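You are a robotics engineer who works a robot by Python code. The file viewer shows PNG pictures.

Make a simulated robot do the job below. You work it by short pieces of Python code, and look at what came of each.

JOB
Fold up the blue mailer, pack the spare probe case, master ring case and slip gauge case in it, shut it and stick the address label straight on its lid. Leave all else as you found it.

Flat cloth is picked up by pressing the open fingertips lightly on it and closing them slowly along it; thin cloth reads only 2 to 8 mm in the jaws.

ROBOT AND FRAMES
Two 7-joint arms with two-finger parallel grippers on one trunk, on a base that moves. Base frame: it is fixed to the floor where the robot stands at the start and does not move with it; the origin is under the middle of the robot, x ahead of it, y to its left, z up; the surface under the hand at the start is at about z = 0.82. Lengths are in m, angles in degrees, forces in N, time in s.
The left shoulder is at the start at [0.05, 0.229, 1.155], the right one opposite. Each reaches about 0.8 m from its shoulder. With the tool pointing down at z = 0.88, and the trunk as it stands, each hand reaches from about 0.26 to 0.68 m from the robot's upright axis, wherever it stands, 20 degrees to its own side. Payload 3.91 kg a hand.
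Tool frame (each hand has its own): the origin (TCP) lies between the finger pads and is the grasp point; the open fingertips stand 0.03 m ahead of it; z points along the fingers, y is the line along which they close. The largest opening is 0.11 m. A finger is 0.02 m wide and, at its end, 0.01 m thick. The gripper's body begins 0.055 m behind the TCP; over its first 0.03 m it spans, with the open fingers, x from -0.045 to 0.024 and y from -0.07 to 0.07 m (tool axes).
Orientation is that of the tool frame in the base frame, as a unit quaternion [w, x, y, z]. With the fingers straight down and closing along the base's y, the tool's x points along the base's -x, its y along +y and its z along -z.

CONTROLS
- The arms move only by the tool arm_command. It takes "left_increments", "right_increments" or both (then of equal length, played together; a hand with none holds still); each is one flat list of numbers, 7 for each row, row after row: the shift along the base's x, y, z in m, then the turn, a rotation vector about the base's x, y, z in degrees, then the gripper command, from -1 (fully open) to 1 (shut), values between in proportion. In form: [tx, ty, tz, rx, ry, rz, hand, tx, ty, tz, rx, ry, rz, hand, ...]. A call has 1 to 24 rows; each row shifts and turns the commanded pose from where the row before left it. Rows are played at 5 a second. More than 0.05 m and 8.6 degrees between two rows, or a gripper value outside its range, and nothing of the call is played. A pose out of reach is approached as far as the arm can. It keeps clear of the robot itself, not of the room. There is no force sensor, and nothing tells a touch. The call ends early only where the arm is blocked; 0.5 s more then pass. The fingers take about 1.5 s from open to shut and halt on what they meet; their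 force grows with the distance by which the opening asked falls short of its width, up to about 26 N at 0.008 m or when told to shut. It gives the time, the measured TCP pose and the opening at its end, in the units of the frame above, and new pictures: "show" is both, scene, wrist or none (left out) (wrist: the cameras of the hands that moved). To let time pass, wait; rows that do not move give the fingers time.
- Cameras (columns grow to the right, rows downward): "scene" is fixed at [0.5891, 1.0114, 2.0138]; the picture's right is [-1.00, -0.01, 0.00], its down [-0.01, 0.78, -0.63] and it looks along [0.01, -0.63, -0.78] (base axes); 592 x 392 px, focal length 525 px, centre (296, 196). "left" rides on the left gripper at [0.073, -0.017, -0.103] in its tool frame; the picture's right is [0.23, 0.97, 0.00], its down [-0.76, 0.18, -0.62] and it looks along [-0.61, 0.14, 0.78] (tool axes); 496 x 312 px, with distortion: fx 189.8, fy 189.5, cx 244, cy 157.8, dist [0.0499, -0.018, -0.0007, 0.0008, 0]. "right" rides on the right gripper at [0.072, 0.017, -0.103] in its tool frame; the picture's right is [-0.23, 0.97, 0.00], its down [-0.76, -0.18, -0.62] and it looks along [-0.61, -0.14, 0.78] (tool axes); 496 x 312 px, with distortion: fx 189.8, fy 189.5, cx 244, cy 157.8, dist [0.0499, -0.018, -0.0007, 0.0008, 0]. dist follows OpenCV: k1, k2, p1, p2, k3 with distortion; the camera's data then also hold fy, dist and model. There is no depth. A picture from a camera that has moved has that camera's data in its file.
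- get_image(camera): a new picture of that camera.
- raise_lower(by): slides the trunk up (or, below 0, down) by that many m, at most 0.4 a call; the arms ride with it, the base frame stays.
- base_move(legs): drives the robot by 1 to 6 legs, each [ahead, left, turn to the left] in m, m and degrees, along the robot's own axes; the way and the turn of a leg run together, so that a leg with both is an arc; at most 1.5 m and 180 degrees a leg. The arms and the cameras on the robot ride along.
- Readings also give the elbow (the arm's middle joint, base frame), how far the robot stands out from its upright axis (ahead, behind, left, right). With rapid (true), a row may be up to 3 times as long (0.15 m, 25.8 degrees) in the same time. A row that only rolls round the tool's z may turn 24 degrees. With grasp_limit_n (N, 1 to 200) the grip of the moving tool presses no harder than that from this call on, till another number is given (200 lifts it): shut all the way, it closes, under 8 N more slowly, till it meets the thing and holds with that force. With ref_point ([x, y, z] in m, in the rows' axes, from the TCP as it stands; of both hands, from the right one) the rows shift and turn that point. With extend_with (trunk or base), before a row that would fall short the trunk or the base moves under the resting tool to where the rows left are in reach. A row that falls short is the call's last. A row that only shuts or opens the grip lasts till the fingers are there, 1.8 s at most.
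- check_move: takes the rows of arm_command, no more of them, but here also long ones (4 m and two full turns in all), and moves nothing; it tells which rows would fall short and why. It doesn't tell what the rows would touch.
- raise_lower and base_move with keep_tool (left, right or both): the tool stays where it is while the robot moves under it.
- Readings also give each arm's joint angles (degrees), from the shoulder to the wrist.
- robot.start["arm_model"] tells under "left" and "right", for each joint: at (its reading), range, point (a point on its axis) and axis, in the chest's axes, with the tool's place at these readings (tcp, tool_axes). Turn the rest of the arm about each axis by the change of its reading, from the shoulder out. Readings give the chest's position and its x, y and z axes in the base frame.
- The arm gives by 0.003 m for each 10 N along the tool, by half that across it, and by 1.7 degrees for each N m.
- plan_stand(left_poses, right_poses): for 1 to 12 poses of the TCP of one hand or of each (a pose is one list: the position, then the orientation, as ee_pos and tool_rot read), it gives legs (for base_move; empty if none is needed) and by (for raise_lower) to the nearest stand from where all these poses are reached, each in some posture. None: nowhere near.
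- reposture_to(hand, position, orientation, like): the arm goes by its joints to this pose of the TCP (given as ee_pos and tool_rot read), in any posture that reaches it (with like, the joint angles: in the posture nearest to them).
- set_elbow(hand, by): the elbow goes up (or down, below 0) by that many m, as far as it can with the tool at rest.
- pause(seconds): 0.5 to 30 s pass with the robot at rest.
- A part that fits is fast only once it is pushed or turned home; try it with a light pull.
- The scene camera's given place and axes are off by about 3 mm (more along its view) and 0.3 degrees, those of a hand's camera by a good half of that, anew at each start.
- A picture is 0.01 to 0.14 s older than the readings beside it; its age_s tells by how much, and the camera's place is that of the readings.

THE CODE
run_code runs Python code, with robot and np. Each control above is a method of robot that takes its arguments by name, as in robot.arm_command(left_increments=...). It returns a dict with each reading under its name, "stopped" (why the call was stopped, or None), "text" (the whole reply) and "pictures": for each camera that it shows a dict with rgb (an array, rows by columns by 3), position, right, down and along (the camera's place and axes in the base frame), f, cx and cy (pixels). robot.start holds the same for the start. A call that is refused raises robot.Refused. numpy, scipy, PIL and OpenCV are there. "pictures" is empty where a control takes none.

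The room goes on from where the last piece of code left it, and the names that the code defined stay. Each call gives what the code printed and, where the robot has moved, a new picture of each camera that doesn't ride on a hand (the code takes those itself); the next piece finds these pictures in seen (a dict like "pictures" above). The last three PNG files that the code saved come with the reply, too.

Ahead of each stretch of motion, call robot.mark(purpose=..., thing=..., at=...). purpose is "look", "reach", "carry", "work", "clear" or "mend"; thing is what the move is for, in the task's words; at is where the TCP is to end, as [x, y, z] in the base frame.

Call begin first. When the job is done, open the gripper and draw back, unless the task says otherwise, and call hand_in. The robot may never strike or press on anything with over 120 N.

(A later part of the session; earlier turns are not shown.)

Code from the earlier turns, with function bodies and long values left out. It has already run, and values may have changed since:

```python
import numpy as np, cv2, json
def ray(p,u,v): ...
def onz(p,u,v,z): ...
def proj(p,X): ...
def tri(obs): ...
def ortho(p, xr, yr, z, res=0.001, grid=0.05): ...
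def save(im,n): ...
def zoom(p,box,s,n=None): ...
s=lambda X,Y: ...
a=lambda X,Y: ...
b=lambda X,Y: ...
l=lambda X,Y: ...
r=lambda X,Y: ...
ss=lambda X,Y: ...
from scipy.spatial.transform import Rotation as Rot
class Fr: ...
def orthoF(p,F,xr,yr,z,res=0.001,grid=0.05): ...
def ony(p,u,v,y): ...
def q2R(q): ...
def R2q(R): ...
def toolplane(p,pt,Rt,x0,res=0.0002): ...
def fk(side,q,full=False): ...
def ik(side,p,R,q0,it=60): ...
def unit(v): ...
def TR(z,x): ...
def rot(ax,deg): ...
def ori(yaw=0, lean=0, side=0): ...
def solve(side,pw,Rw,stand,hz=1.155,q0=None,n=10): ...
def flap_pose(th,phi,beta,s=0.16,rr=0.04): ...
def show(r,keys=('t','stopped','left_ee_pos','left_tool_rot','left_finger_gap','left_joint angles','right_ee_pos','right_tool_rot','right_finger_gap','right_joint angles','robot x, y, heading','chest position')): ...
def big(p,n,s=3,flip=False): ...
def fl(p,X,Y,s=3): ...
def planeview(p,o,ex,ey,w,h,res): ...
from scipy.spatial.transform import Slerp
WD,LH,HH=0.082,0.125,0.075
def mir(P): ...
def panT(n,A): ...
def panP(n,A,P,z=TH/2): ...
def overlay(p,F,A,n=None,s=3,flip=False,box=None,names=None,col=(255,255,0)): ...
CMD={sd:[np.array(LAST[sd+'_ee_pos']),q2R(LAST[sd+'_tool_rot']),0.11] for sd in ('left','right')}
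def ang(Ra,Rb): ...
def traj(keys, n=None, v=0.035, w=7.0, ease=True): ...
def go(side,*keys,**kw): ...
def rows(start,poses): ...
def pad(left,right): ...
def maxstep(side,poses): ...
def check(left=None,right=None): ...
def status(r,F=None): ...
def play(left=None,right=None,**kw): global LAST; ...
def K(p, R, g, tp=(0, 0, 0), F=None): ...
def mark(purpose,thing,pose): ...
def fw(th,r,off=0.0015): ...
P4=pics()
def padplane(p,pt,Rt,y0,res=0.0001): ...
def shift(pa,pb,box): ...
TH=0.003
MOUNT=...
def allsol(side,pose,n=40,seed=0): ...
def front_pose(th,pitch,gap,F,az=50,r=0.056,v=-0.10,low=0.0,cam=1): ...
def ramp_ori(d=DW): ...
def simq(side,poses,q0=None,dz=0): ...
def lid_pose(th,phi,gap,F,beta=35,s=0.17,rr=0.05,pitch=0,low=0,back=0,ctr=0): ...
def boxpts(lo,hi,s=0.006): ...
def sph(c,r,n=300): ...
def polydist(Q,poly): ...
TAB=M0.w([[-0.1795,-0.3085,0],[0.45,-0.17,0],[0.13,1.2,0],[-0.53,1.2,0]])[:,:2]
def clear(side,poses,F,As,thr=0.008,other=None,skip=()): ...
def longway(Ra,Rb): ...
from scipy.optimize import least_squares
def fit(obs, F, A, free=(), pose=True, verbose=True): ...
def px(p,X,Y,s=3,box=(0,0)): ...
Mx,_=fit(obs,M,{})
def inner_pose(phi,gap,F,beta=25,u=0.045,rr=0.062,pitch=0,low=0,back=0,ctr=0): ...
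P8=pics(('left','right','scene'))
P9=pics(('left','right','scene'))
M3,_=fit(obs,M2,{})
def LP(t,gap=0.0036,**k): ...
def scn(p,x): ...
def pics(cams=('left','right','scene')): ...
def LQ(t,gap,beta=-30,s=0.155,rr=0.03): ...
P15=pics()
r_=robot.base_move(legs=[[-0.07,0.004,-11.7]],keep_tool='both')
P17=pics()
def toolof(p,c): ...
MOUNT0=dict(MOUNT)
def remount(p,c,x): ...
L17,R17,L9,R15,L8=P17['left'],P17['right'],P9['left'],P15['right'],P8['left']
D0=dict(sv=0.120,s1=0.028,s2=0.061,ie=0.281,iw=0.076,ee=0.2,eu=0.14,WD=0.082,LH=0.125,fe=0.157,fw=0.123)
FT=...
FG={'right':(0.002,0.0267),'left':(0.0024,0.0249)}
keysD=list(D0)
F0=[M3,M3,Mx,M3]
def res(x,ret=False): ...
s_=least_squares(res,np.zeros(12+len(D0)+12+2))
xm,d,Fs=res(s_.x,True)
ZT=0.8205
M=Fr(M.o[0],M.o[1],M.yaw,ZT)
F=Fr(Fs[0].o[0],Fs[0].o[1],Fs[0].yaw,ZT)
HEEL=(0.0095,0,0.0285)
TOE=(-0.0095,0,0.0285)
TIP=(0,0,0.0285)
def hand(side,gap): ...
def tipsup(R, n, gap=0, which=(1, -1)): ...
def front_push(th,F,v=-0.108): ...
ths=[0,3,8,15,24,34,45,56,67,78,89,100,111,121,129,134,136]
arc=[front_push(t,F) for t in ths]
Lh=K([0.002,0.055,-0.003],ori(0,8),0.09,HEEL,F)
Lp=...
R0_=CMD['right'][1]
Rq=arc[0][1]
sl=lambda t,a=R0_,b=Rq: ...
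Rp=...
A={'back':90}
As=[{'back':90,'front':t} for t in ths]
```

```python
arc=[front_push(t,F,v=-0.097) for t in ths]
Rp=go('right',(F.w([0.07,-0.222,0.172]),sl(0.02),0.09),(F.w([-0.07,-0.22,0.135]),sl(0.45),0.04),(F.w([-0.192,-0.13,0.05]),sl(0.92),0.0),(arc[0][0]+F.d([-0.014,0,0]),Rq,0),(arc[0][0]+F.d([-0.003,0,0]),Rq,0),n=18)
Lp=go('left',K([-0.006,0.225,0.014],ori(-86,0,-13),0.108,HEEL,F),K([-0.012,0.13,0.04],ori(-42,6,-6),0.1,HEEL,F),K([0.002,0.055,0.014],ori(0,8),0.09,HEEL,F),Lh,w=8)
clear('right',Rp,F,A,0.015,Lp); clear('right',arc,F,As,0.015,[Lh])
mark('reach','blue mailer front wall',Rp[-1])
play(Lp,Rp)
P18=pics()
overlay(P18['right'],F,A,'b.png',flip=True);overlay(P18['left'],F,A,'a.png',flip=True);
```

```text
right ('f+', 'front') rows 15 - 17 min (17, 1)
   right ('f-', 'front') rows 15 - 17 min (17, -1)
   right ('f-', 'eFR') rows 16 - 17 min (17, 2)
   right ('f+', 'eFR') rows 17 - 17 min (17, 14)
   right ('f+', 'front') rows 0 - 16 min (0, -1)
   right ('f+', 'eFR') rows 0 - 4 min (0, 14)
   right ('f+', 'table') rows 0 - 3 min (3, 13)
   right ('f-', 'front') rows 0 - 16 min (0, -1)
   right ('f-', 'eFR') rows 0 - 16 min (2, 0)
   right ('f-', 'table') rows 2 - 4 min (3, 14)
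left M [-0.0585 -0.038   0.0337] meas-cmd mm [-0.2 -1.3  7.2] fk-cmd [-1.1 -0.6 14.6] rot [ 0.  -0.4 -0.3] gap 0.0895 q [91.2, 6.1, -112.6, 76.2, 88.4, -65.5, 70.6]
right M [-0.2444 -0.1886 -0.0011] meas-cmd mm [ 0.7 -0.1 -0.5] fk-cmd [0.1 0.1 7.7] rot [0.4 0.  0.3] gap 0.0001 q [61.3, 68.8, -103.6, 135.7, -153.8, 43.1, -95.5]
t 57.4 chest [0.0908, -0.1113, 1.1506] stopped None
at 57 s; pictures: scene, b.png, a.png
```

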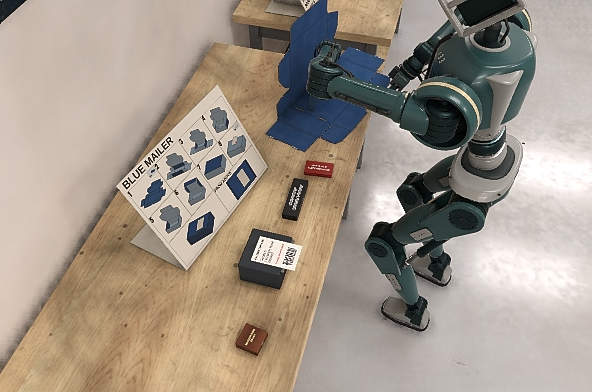

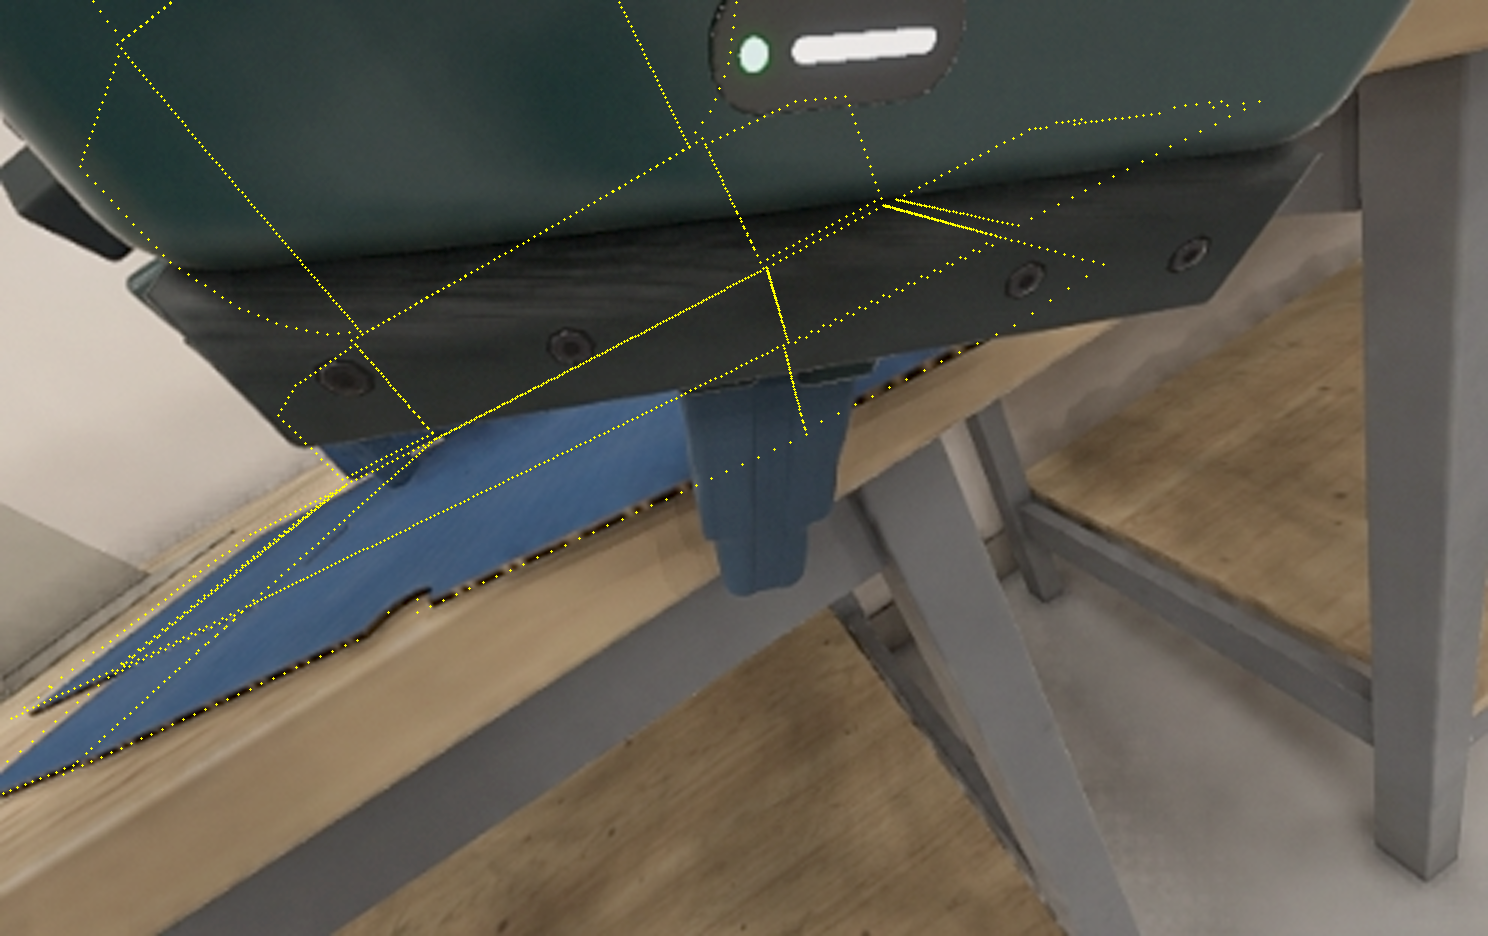

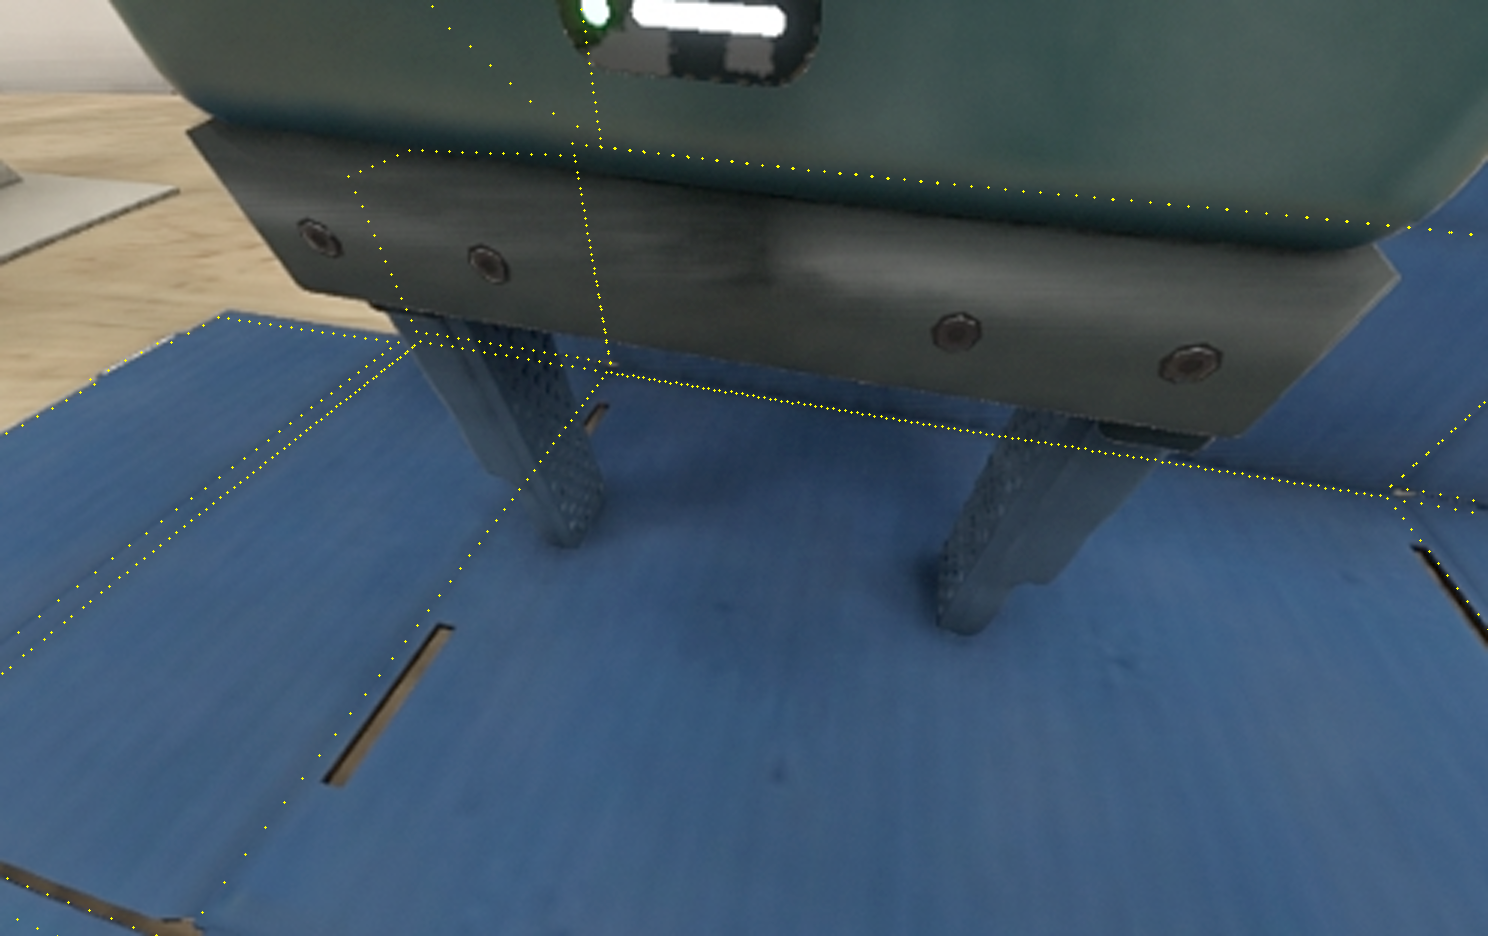

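```python
arc=[front_push(t,F,v=np.interp(t,[0,60],[-0.095,-0.09])) for t in ths]
arc=[(p+F.d([-0.002*np.interp(t,[0,60,70],[1,1,0]),0,0]),R,g) for (p,R,g),t in zip(arc,ths)]
mark('work','blue mailer front wall',arc[-1])
play(None,arc[1:])
P19=pics()
A={'back':90,'front':136}
overlay(P19['right'],F,A,'b.png',flip=True);overlay(P19['left'],F,A,'a.png',flip=True);
```

```text
left M [-0.0583 -0.0378  0.0337] meas-cmd mm [ 0.  -1.2  7.2] fk-cmd [-1.3 -0.9 13.8] rot [ 0.  -0.3 -0.4] gap 0.0896 q [91.1, 6.1, -112.6, 76.2, 88.3, -65.4, 70.5]
right M [-0.1346 -0.1828  0.0674] meas-cmd mm [-1.2  0.9 -1.4] fk-cmd [-1.1  1.   6.5] rot [0.4 0.1 0.3] gap 0.0001 q [82.3, 52.3, -96.9, 115.9, -107.0, 62.5, -114.0]
t 60.9 chest [0.0909, -0.1113, 1.1509] stopped None
at 61 s; pictures: scene, b.png, a.png
```

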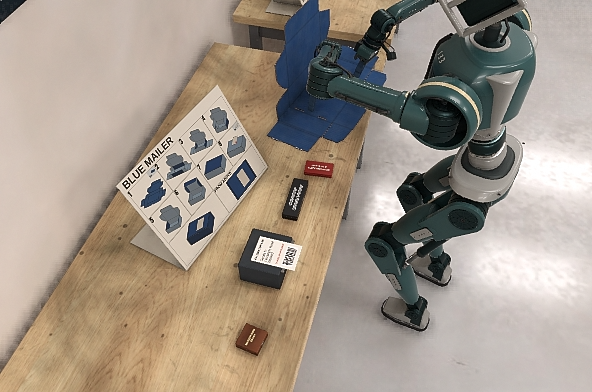

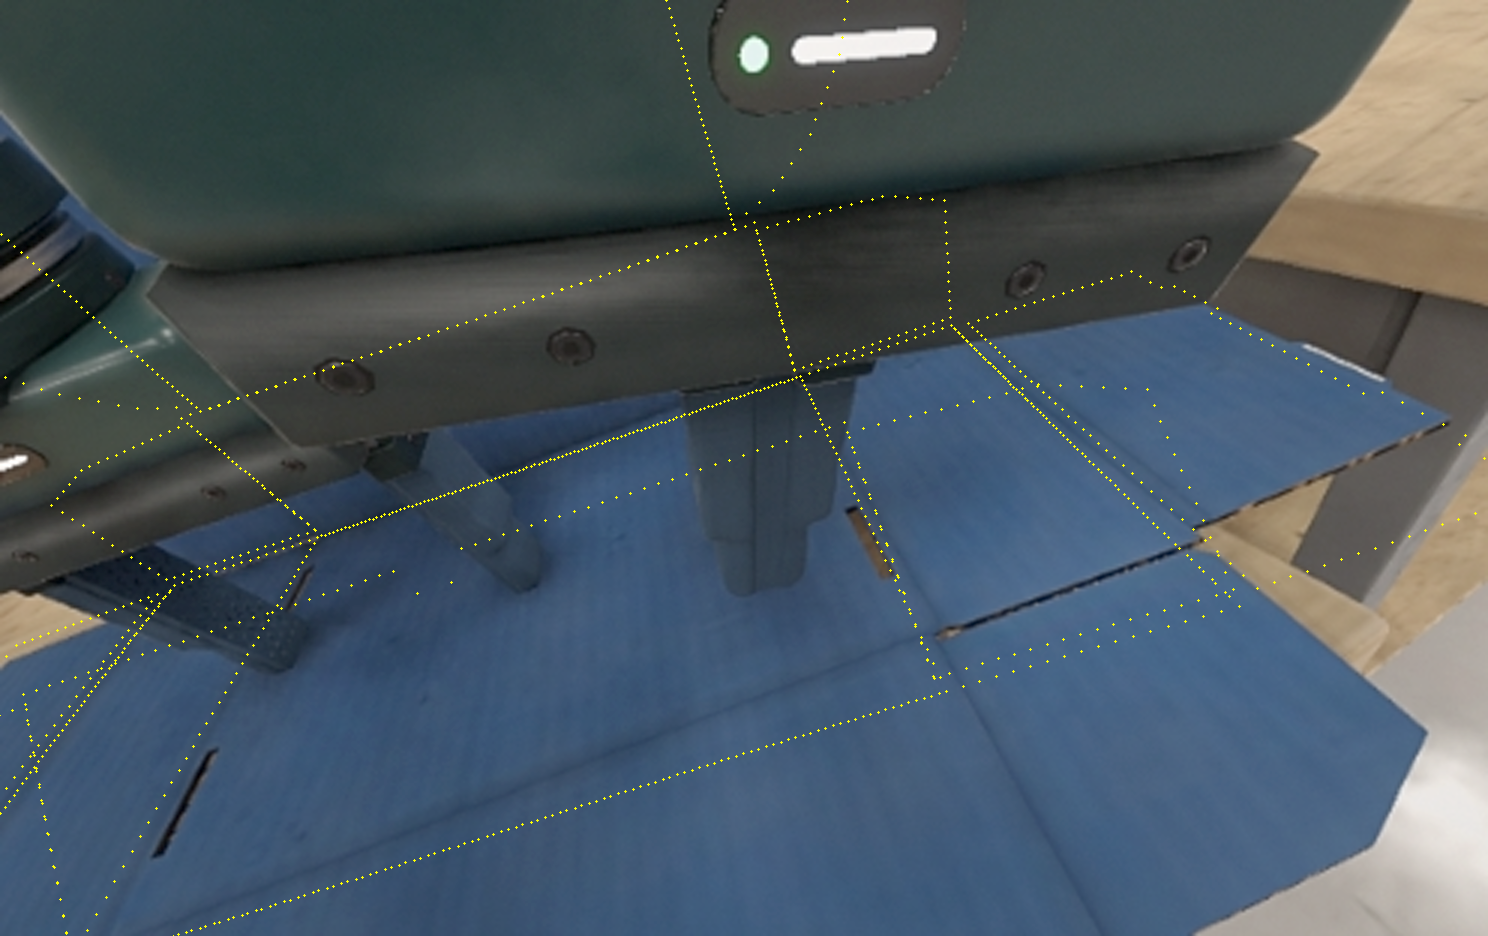

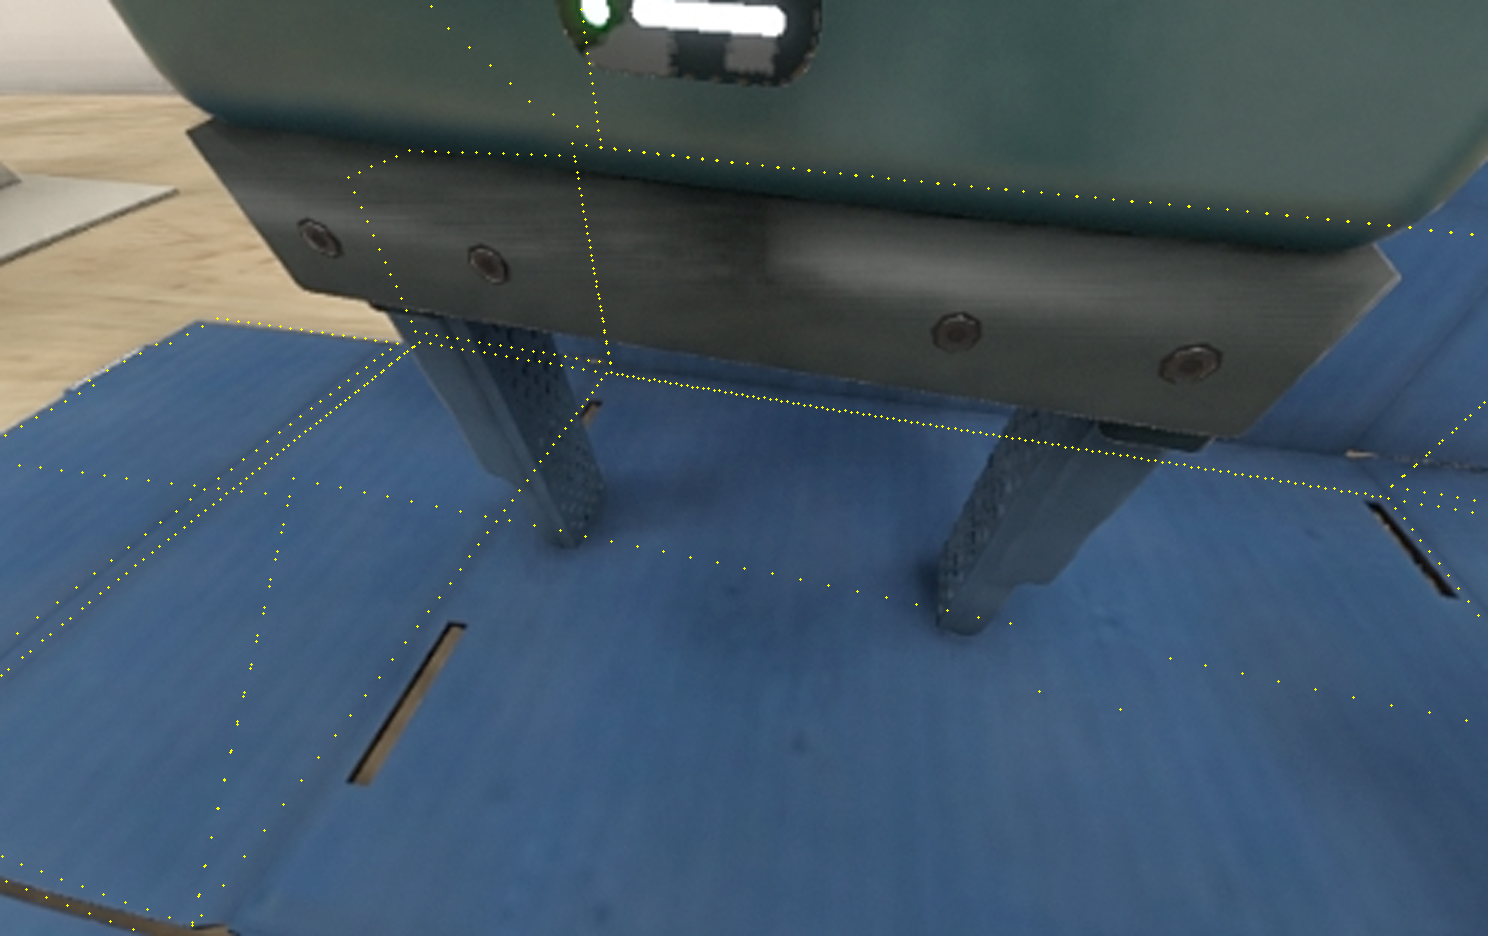

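```python
S1,S2,SV=0.0264,0.06,0.1195
L=P19['left'];R=P19['right']
obs=[(*fl(L,357,783),'base',(-S2,SV),TH),(*fl(L,457,624),'base',(-S1,SV),TH),(*fl(L,1374,503),'base',(S2,-SV),TH),(*fl(L,1450,596),'base',(S1,-SV),TH),(*fl(L,198,322),'iL',(0.0755,0.2806),TH),
(*fl(R,157,857),'base',(-S2,SV),TH),(*fl(R,212,750),'base',(-S1,SV),TH),(*fl(R,852,509),'base',(-S1,-SV),TH),(*fl(R,886,577),'base',(-S2,-SV),TH),(*fl(R,1428,733),'eFR',(-0.138,-0.2),TH),(*fl(R,1449,417),'iR',(-0.0755,-0.2806),TH)]
F,A=fit(obs,F,{'back':90},('front','iR'))
print('table in F',F.l(np.c_[TAB,np.zeros(4)])[:,:2].round(3))
overlay(P19['right'],F,A,'b.png',flip=True);overlay(P19['scene'],F,A,'c.png',s=6,box=(180,0,430,200));
```

```text
in M: [-0.0596 -0.0932  0.    ] dyaw -0.4 {'front': np.float64(-1.4), 'iR': np.float64(0.5)} res mm [1.1 0.9 0.1 1.3 0.8 2.2 2.4 2.1 1.6 0.2 0.8]
table in F [[-0.114 -0.217]
 [ 0.514 -0.073]
 [ 0.182  1.294]
 [-0.478  1.288]]
at 61 s; pictures: b.png, c.png
```

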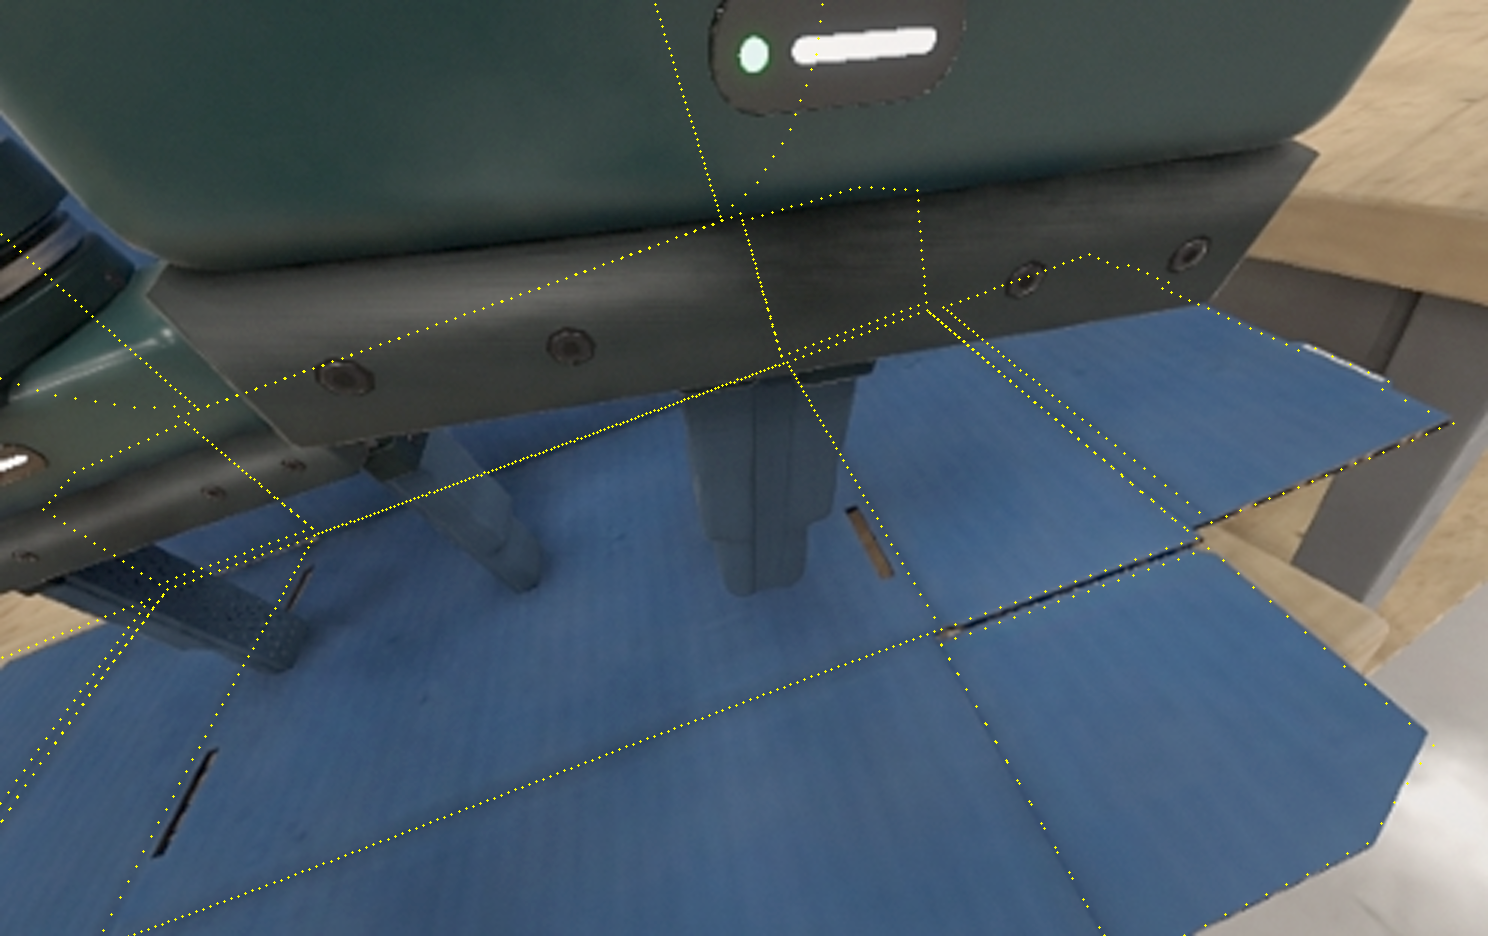

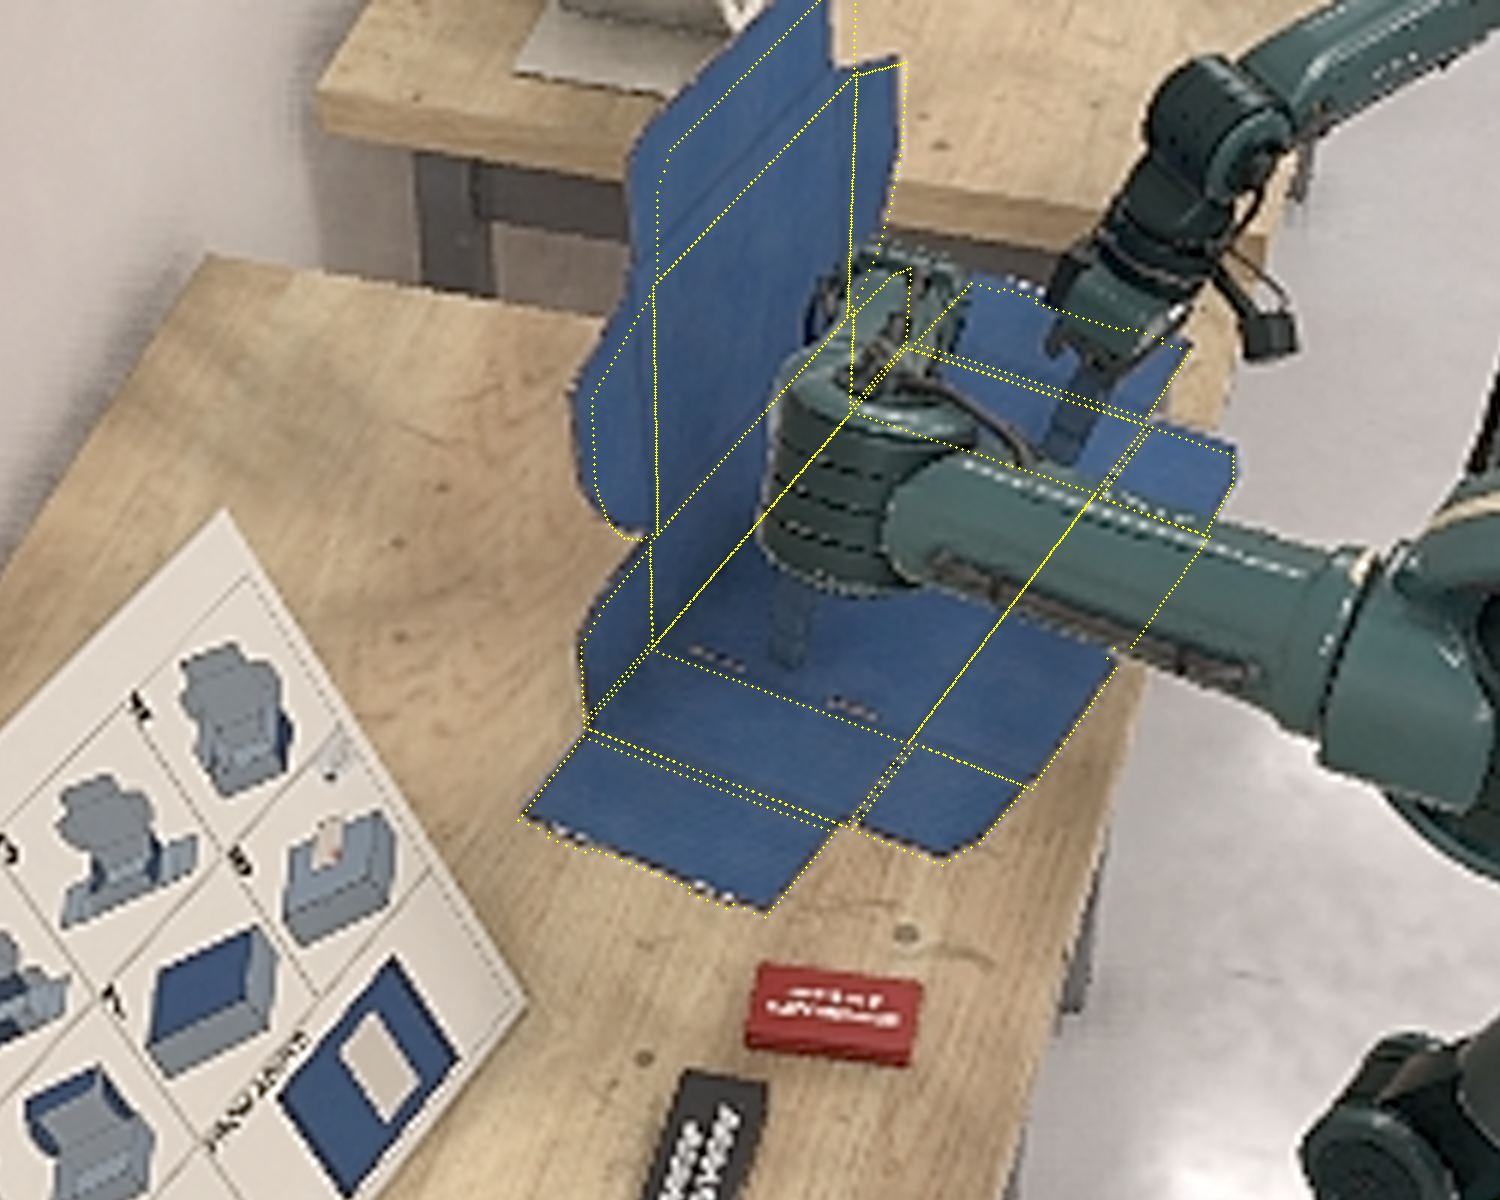

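```python
def front_push(th,F,v=-0.105,dl0=0.008):
    lam=np.interp(th,[0,142],[58,58]); sv=0.5
    c_=np.sqrt(1-sv**2); R=ramp_ori(np.array([c_*np.sin(np.radians(lam)),sv,-c_*np.cos(np.radians(lam))]))
    n=-R[:,0]; dn=np.array([n[2],0,-n[0]])
    t=np.radians(th); rad=np.array([-np.cos(t),0,np.sin(t)]); out=np.array([-np.sin(t),0,-np.cos(t)])
    h=np.array([-WD,v,TH/2]); edge=h+0.074*rad+TH/2*out
    if th<=90-lam: return K(edge+np.interp(th,[0,8,90-lam],[dl0,dl0+0.004,0.016])*dn,R,0,TOE,F)
    c=h+0.059*rad+TH/2*out
    C=(np.array([[x,y,0.0285-0.001] for x in(-0.0095,0.0095) for y in(-0.008,0.008)])-TOE)@R.T; i=np.argmax(C@(-out)); e=C[i]
    wgt=np.interp(th,[90-lam,90-lam+15],[0,1])
    return K(c+(e@(-out))*out-wgt*(e@rad)*rad*0.5,R,0,TOE,F)
ths=[0,3,8,14,21,28,36,44,52,60,68,76,84,92,100,108,116,124,131,137,141,143]
arc=[front_push(t,F,v=np.interp(t,[0,30,100],[-0.108,-0.10,-0.09])) for t in ths]
Lh=K([0.004,-0.05,-0.0025],ori(0,5),0.11,HEEL,F)
print(F.l(CMD['left'][0]+CMD['left'][1]@HEEL),F.l(CMD['right'][0]))
Lp=go('left',K([0.0,0.045,0.012],ori(-2,8),0.095,HEEL,F),K([0.004,-0.045,0.014],ori(0,5),0.11,HEEL,F),Lh,n=12)
Rq=arc[0][1]; R0_=CMD['right'][1]; sl=lambda t,a=R0_,b=Rq:Slerp([0,1],Rot.from_matrix([a,b]))(t).as_matrix()
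Rp=go('right',K([-0.15,-0.115,0.04],sl(0.55),0,TOE,F),K([-0.175,-0.118,0.005],sl(0.95),0,TOE,F),K([-0.168,-0.116,-0.009],Rq,0,TOE,F),(arc[0][0]+F.d([0,0,-0.003]),Rq,0),n=12)
A={'back':86}
clear('right',Rp,F,A,0.012,Lp); As=[{'back':86,'front':t} for t in ths]
clear('right',arc,F,As,0.012,[Lh]); clear('left',[Lh]*len(As),F,As,0.015,skip=('table','base','sL','sR'))
check(Lp,Rp); check(Lp,Rp+arc)
for x in simq('right',Rp+arc)[::4]: print(x)
```

```text
[-0.00456618  0.05688338 -0.003     ] [-0.07311437 -0.09100651  0.06875188]
   right ('f+', 'front') rows 7 - 11 min (10, 2)
   right ('f-', 'front') rows 7 - 11 min (10, 2)
   right ('f-', 'eFR') rows 8 - 11 min (10, 4)
   right ('f+', 'eFR') rows 9 - 11 min (11, 8)
   right ('f+', 'table') rows 9 - 11 min (10, 9)
   right ('f-', 'table') rows 9 - 11 min (10, 7)
   right ('f+', 'front') rows 0 - 21 min (0, -1)
   right ('f+', 'eFR') rows 0 - 5 min (0, 8)
   right ('f+', 'table') rows 0 - 5 min (2, 6)
   right ('f-', 'front') rows 0 - 21 min (0, -1)
   right ('f-', 'eFR') rows 0 - 10 min (0, 1)
   right ('f-', 'table') rows 0 - 5 min (2, 3)
   right ('body', 'OTHER') rows 19 - 21 min (21, 9)
   left clear
12 rows {'left': (np.float64(0.0152), np.float64(0.68)), 'right': (np.float64(0.0276), np.float64(8.24))}
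right hand would fall short: row 4, 5, 6, 7, 8 (row 4: joint 4 at its end (1 is at the shoulder); short by 0.003 m and 1.0 degrees; another posture of the arm reaches the last pose; with extend_with the robot looks for a place from which the rows are in reach)
34 rows {'left': (np.float64(0.0152), np.float64(0.68)), 'right': (np.float64(0.0276), np.float64(8.24))}
right hand would fall short: row 3, 4, 5, 6, 7, 8, 9, 10, 11, 12, 13, 14, 15, 16 (row 3: joint 4 at its end (1 is at the shoulder); short by 0.003 m and 1.0 degrees; another posture of the arm reaches the last pose; with extend_with the robot looks for a place from which the rows are in reach)
(array([  82.,   55.,  -98.,  121., -114.,   63., -107.]), 0.0, array([-0.35, -0.49,  0.3 ]))
(array([ 103.,   37., -144.,  141., -161.,   73.,  -33.]), 0.0368, array([-0.28, -0.42,  0.37]))
(array([  97.,   20., -144.,  141., -161.,   91.,  -33.]), 0.1073, array([-0.24, -0.35,  0.35]))
(array([ -30.,   51.,  -13.,  130., -150.,   19., -159.]), 0.0, array([-0.62, -0.47,  0.15]))
(array([ -28.,   51.,  -12.,  133., -149.,   24., -158.]), 0.0002, array([-0.62, -0.47,  0.14]))
(array([ -22.,   51.,  -12.,  135., -147.,   31., -156.]), 0.0002, array([-0.59, -0.47,  0.14]))
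(array([ -12.,   50.,  -15.,  133., -144.,   36., -155.]), 0.0002, array([-0.56, -0.47,  0.13]))
(array([  -4.,   47.,  -20.,  127., -142.,   37., -158.]), 0.0001, array([-0.53, -0.46,  0.12]))
(array([   2.,   46.,  -23.,  123., -140.,   37., -160.]), 0.0, array([-0.51, -0.45,  0.11]))
at 61 s; pictures: scene
```

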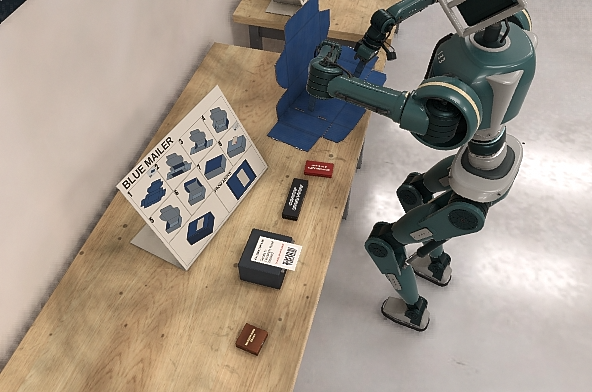

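```python
def front_push(th,F,v=-0.105,dl0=0.014):
    lam=np.interp(th,[0,45,90,135],[36,36,46,58]); sv=np.interp(th,[0,90,135],[0.5,0.56,0.56])
    c_=np.sqrt(1-sv**2); R=ramp_ori(np.array([c_*np.sin(np.radians(lam)),sv,-c_*np.cos(np.radians(lam))]))
    n=-R[:,0]; dn=np.array([n[2],0,-n[0]])
    t=np.radians(th); rad=np.array([-np.cos(t),0,np.sin(t)]); out=np.array([-np.sin(t),0,-np.cos(t)])
    h=np.array([-WD,v,TH/2]); edge=h+0.074*rad+TH/2*out
    if th<=90-lam: return K(edge+np.interp(th,[0,12,30],[dl0,dl0+0.003,0.018])*dn,R,0,TOE,F)
    c=h+0.057*rad+TH/2*out
    C=(np.array([[x,y,0.0285-0.001] for x in(-0.0095,0.0095) for y in(-0.008,0.008)])-TOE)@R.T; e=C[np.argmax(C@(-out))]
    return K(c+(e@(-out))*out,R,0,TOE,F)
arc=[front_push(t,F,v=np.interp(t,[0,30,100],[-0.098,-0.094,-0.085])) for t in ths]
Rq=arc[0][1]; sl=lambda t,a=R0_,b=Rq:Slerp([0,1],Rot.from_matrix([a,b]))(t).as_matrix()
Rp=go('right',K([-0.135,-0.105,0.032],sl(0.4),0,TOE,F),K([-0.17,-0.104,0.008],sl(0.85),0,TOE,F),K([-0.166,-0.1,-0.011],Rq,0,TOE,F),(arc[0][0]+F.d([-0.003,0,0]),Rq,0),n=11)
clear('right',Rp,F,A,0.012,Lp)
clear('right',arc,F,As,0.015,[Lh]); clear('left',[Lh]*len(As),F,As,0.015,skip=('table','base','sL','sR'))
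check(Lp,Rp); check(Lp,Rp+arc)
for x in simq('right',Rp+arc)[::4]: print(x)
```

```text
right ('f+', 'front') rows 5 - 10 min (10, 1)
   right ('f-', 'front') rows 5 - 10 min (10, 1)
   right ('f+', 'table') rows 8 - 10 min (9, 8)
   right ('f-', 'eFR') rows 8 - 10 min (10, 5)
   right ('f-', 'table') rows 8 - 10 min (10, 7)
   right ('f+', 'front') rows 0 - 21 min (0, -1)
   right ('f+', 'eFR') rows 0 - 5 min (0, 13)
   right ('f+', 'table') rows 0 - 5 min (2, 3)
   right ('f-', 'front') rows 0 - 21 min (0, -1)
   right ('f-', 'eFR') rows 0 - 12 min (3, -1)
   right ('f-', 'table') rows 0 - 6 min (3, 0)
   left clear
12 rows {'left': (np.float64(0.0152), np.float64(0.68)), 'right': (np.float64(0.0313), np.float64(7.88))}
right hand would fall short: row 5, 6 (row 5: joint 4 at its end (1 is at the shoulder); short by 0.006 m and 1.0 degrees; another posture of the arm reaches the last pose; with extend_with the robot looks for a place from which the rows are in reach)
33 rows {'left': (np.float64(0.0152), np.float64(0.68)), 'right': (np.float64(0.0313), np.float64(7.88))}
right hand would fall short: row 4, 5 (row 4: joint 4 at its end (1 is at the shoulder); short by 0.006 m and 1.0 degrees; another posture of the arm reaches the last pose; with extend_with the robot looks for a place from which the rows are in reach)
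(array([  82.,   54.,  -97.,  120., -111.,   63., -107.]), 0.0, array([-0.34, -0.48,  0.3 ]))
(array([  65.,   63., -102.,  141., -159.,   66.,  -66.]), 0.0175, array([-0.4 , -0.51,  0.26]))
(array([ -24.,   21.,   -1.,  135., -143.,   67., -169.]), 0.0001, array([-0.63, -0.34,  0.06]))
(array([ -19.,   34.,   -4.,  132., -132.,   62., -169.]), 0.0, array([-0.6 , -0.4 ,  0.08]))
(array([ -15.,   35.,   -4.,  134., -129.,   66., -166.]), 0.0002, array([-0.58, -0.41,  0.08]))
(array([  -8.,   35.,   -4.,  133., -127.,   68., -165.]), 0.0001, array([-0.55, -0.41,  0.07]))
(array([  -6.,   37.,   -7.,  130., -127.,   58., -169.]), 0.0, array([-0.54, -0.42,  0.08]))
(array([  -2.,   44.,  -17.,  124., -129.,   40., -169.]), 0.0, array([-0.53, -0.45,  0.1 ]))
(array([  -0.,   46.,  -21.,  121., -130.,   34., -169.]), 0.0, array([-0.52, -0.45,  0.11]))
at 61 s; pictures: scene
```

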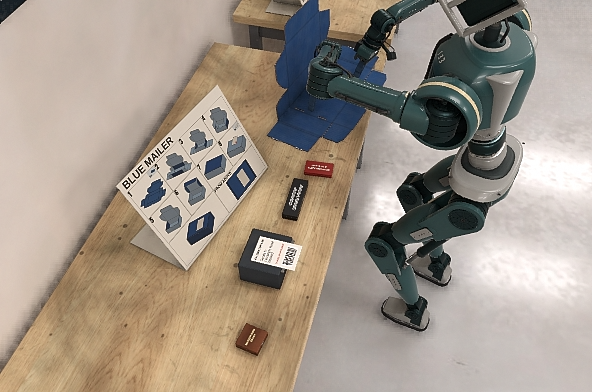

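```python
for p in (P4['right'],):
    pass
def oldpic(p,c,tcp,R):
    q=dict(p); m=MOUNT[c]; C=R@TR(m[2],m[1]); q['position']=tcp+R@m[0]; q['right'],q['down'],q['along']=C.T; return q
Mo=Fr(M.o[0],M.o[1],M.yaw,0.8197)
p4=oldpic(P4['right'],'right',Mo.w([-0.1444,-0.095,0.0820]),M.R@ori())
save(np.vstack([orthoF(p4,F,(-0.22,-0.08),(-0.25,0.15),0,0.00025,0.02),orthoF(P19['right'],F,(-0.22,-0.08),(-0.25,0.15),0,0.00025,0.02)]),'a.png')
```

```text
at 61 s; pictures: a.png
```

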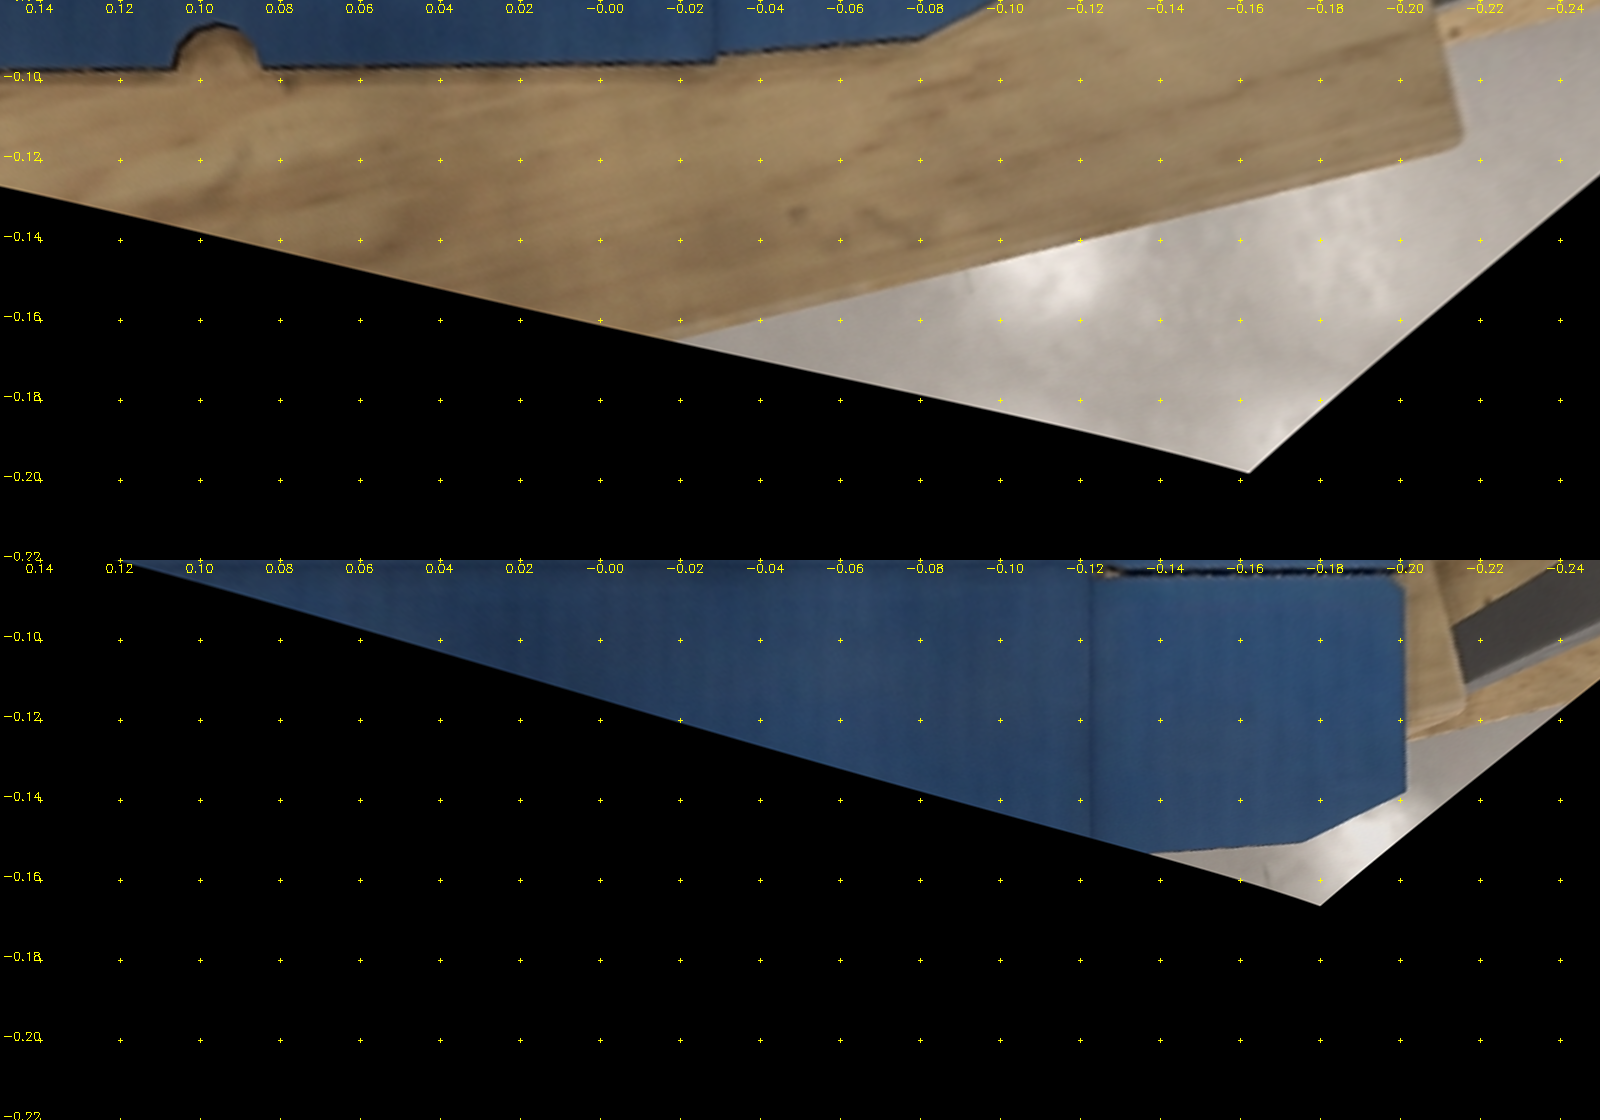

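```python
def RO(lam,sv):
    c_=np.sqrt(1-sv**2); return ramp_ori(np.array([c_*np.sin(np.radians(lam)),sv,-c_*np.cos(np.radians(lam))]))
def front_push(th,F,v=-0.105):
    lam=np.interp(th,[0,30,135],[56,56,58]); sv=np.interp(th,[0,90,135],[0.62,0.62,0.56]); R=RO(lam,sv)
    n=-R[:,0]; dn=np.array([n[2],0,-n[0]])
    t=np.radians(th); rad=np.array([-np.cos(t),0,np.sin(t)]); out=np.array([-np.sin(t),0,-np.cos(t)])
    h=np.array([-WD,v,TH/2]); edge=h+0.074*rad+TH/2*out
    if th<=90-lam: return K(edge+np.interp(th,[0,8,14,21,30],[0.0095,0.009,0.009,0.011,0.015])*dn,R,0,TOE,F)
    c=h+0.058*rad+TH/2*out
    C=(np.array([[x,y,0.0285-0.001] for x in(-0.0095,0.0095) for y in(-0.008,0.008)])-TOE)@R.T; e=C[np.argmax(C@(-out))]
    return K(c+(e@(-out))*out,R,0,TOE,F)
arc=[front_push(t,F,v=np.interp(t,[0,21,45,100],[-0.109,-0.107,-0.095,-0.085])) for t in ths]
Rq=arc[0][1]
Rp=go('right',K([-0.125,-0.112,0.034],RO(28,0.5),0,TOE,F),K([-0.168,-0.118,0.012],RO(44,0.66),0,TOE,F),K([-0.167,-0.113,-0.008],Rq,0,TOE,F),(arc[0][0]+F.d([0,0,-0.002]),Rq,0),n=13)
clear('right',Rp,F,A,0.012,Lp)
clear('right',arc,F,As,0.012,[Lh])
check(Lp,Rp); check(Lp,Rp+arc)
for x in simq('right',Rp+arc)[::4]: print(x)
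```

```text
right ('f-', 'front') rows 3 - 12 min (12, 1)
   right ('f-', 'eFR') rows 3 - 12 min (12, 3)
   right ('f+', 'front') rows 5 - 12 min (12, 1)
   right ('f+', 'eFR') rows 11 - 12 min (12, 5)
   right ('f+', 'table') rows 11 - 12 min (12, 8)
   right ('f-', 'table') rows 11 - 12 min (12, 5)
   right ('f+', 'front') rows 0 - 21 min (0, -1)
   right ('f+', 'eFR') rows 0 - 7 min (0, 5)
   right ('f+', 'table') rows 0 - 2 min (0, 8)
   right ('f-', 'front') rows 0 - 21 min (0, -1)
   right ('f-', 'eFR') rows 0 - 11 min (6, -1)
   right ('f-', 'table') rows 0 - 5 min (0, 5)
13 rows {'left': (np.float64(0.0152), np.float64(0.68)), 'right': (np.float64(0.0306), np.float64(9.31))}
every row is in reach
35 rows {'left': (np.float64(0.0152), np.float64(0.68)), 'right': (np.float64(0.0306), np.float64(9.31))}
every row is in reach
(array([  81.,   57.,  -97.,  120., -110.,   59., -115.]), 0.0, array([-0.36, -0.49,  0.3 ]))
(array([  48.,   85.,  -95.,  131., -154.,    5., -116.]), 0.0002, array([-0.51, -0.54,  0.3 ]))
(array([ -42.,   15.,   -4.,  134., -161.,   28., -169.]), 0.0001, array([-0.72, -0.31,  0.09]))
(array([ -21.,   65.,  -24.,  125., -128.,    7., -169.]), 0.0002, array([-0.57, -0.51,  0.19]))
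(array([ -23.,   65.,  -20.,  128., -128.,   10., -167.]), 0.0001, array([-0.58, -0.51,  0.2 ]))
(array([ -17.,   62.,  -18.,  130., -128.,   18., -165.]), 0.0001, array([-0.57, -0.51,  0.18]))
(array([  -9.,   60.,  -21.,  129., -126.,   23., -164.]), 0.0002, array([-0.55, -0.5 ,  0.17]))
(array([  -2.,   54.,  -23.,  125., -128.,   29., -164.]), 0.0002, array([-0.53, -0.48,  0.14]))
(array([   1.,   49.,  -25.,  122., -132.,   31., -164.]), 0.0001, array([-0.52, -0.47,  0.12]))
at 61 s; pictures: scene
```

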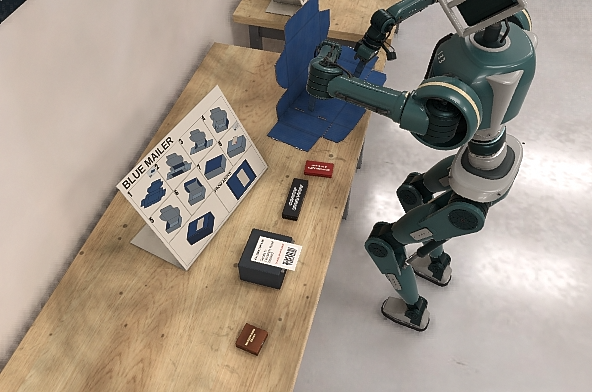

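```python
Rp=go('right',K([-0.125,-0.112,0.038],RO(28,0.5),0,TOE,F),K([-0.17,-0.118,0.014],RO(44,0.66),0,TOE,F),K([-0.168,-0.113,-0.008],Rq,0,TOE,F),(arc[0][0]+F.d([0,0,-0.002]),Rq,0),n=15)
check(Lp,Rp)
mark('mend','blue mailer front wall',Rp[-1])
play(Lp,Rp)
P20=pics()
overlay(P20['right'],F,A,'b.png',flip=True);overlay(P20['left'],F,A,'a.png',flip=True);
```

```text
15 rows {'left': (np.float64(0.0152), np.float64(0.68)), 'right': (np.float64(0.0285), np.float64(7.9))}
every row is in reach
left M [-0.0493 -0.1439  0.0338] meas-cmd mm [-0.4 -0.7  7.1] fk-cmd [ 0.2  0.8 13.7] rot [-0.  -0.4 -0.4] gap 0.1096 q [84.9, -16.5, -108.7, 43.0, 94.4, -72.2, 62.4]
right M [-0.2326 -0.2194 -0.0039] meas-cmd mm [-0.2 -0.7 -1.2] fk-cmd [-0.8  0.4  7.1] rot [-0.1  0.1  0.1] gap 0.0001 q [-19.4, 66.6, -26.9, 124.6, -134.4, 5.4, -161.4]
t 66.6 chest [0.0909, -0.1113, 1.1507] stopped None
at 67 s; pictures: scene, b.png, a.png
```

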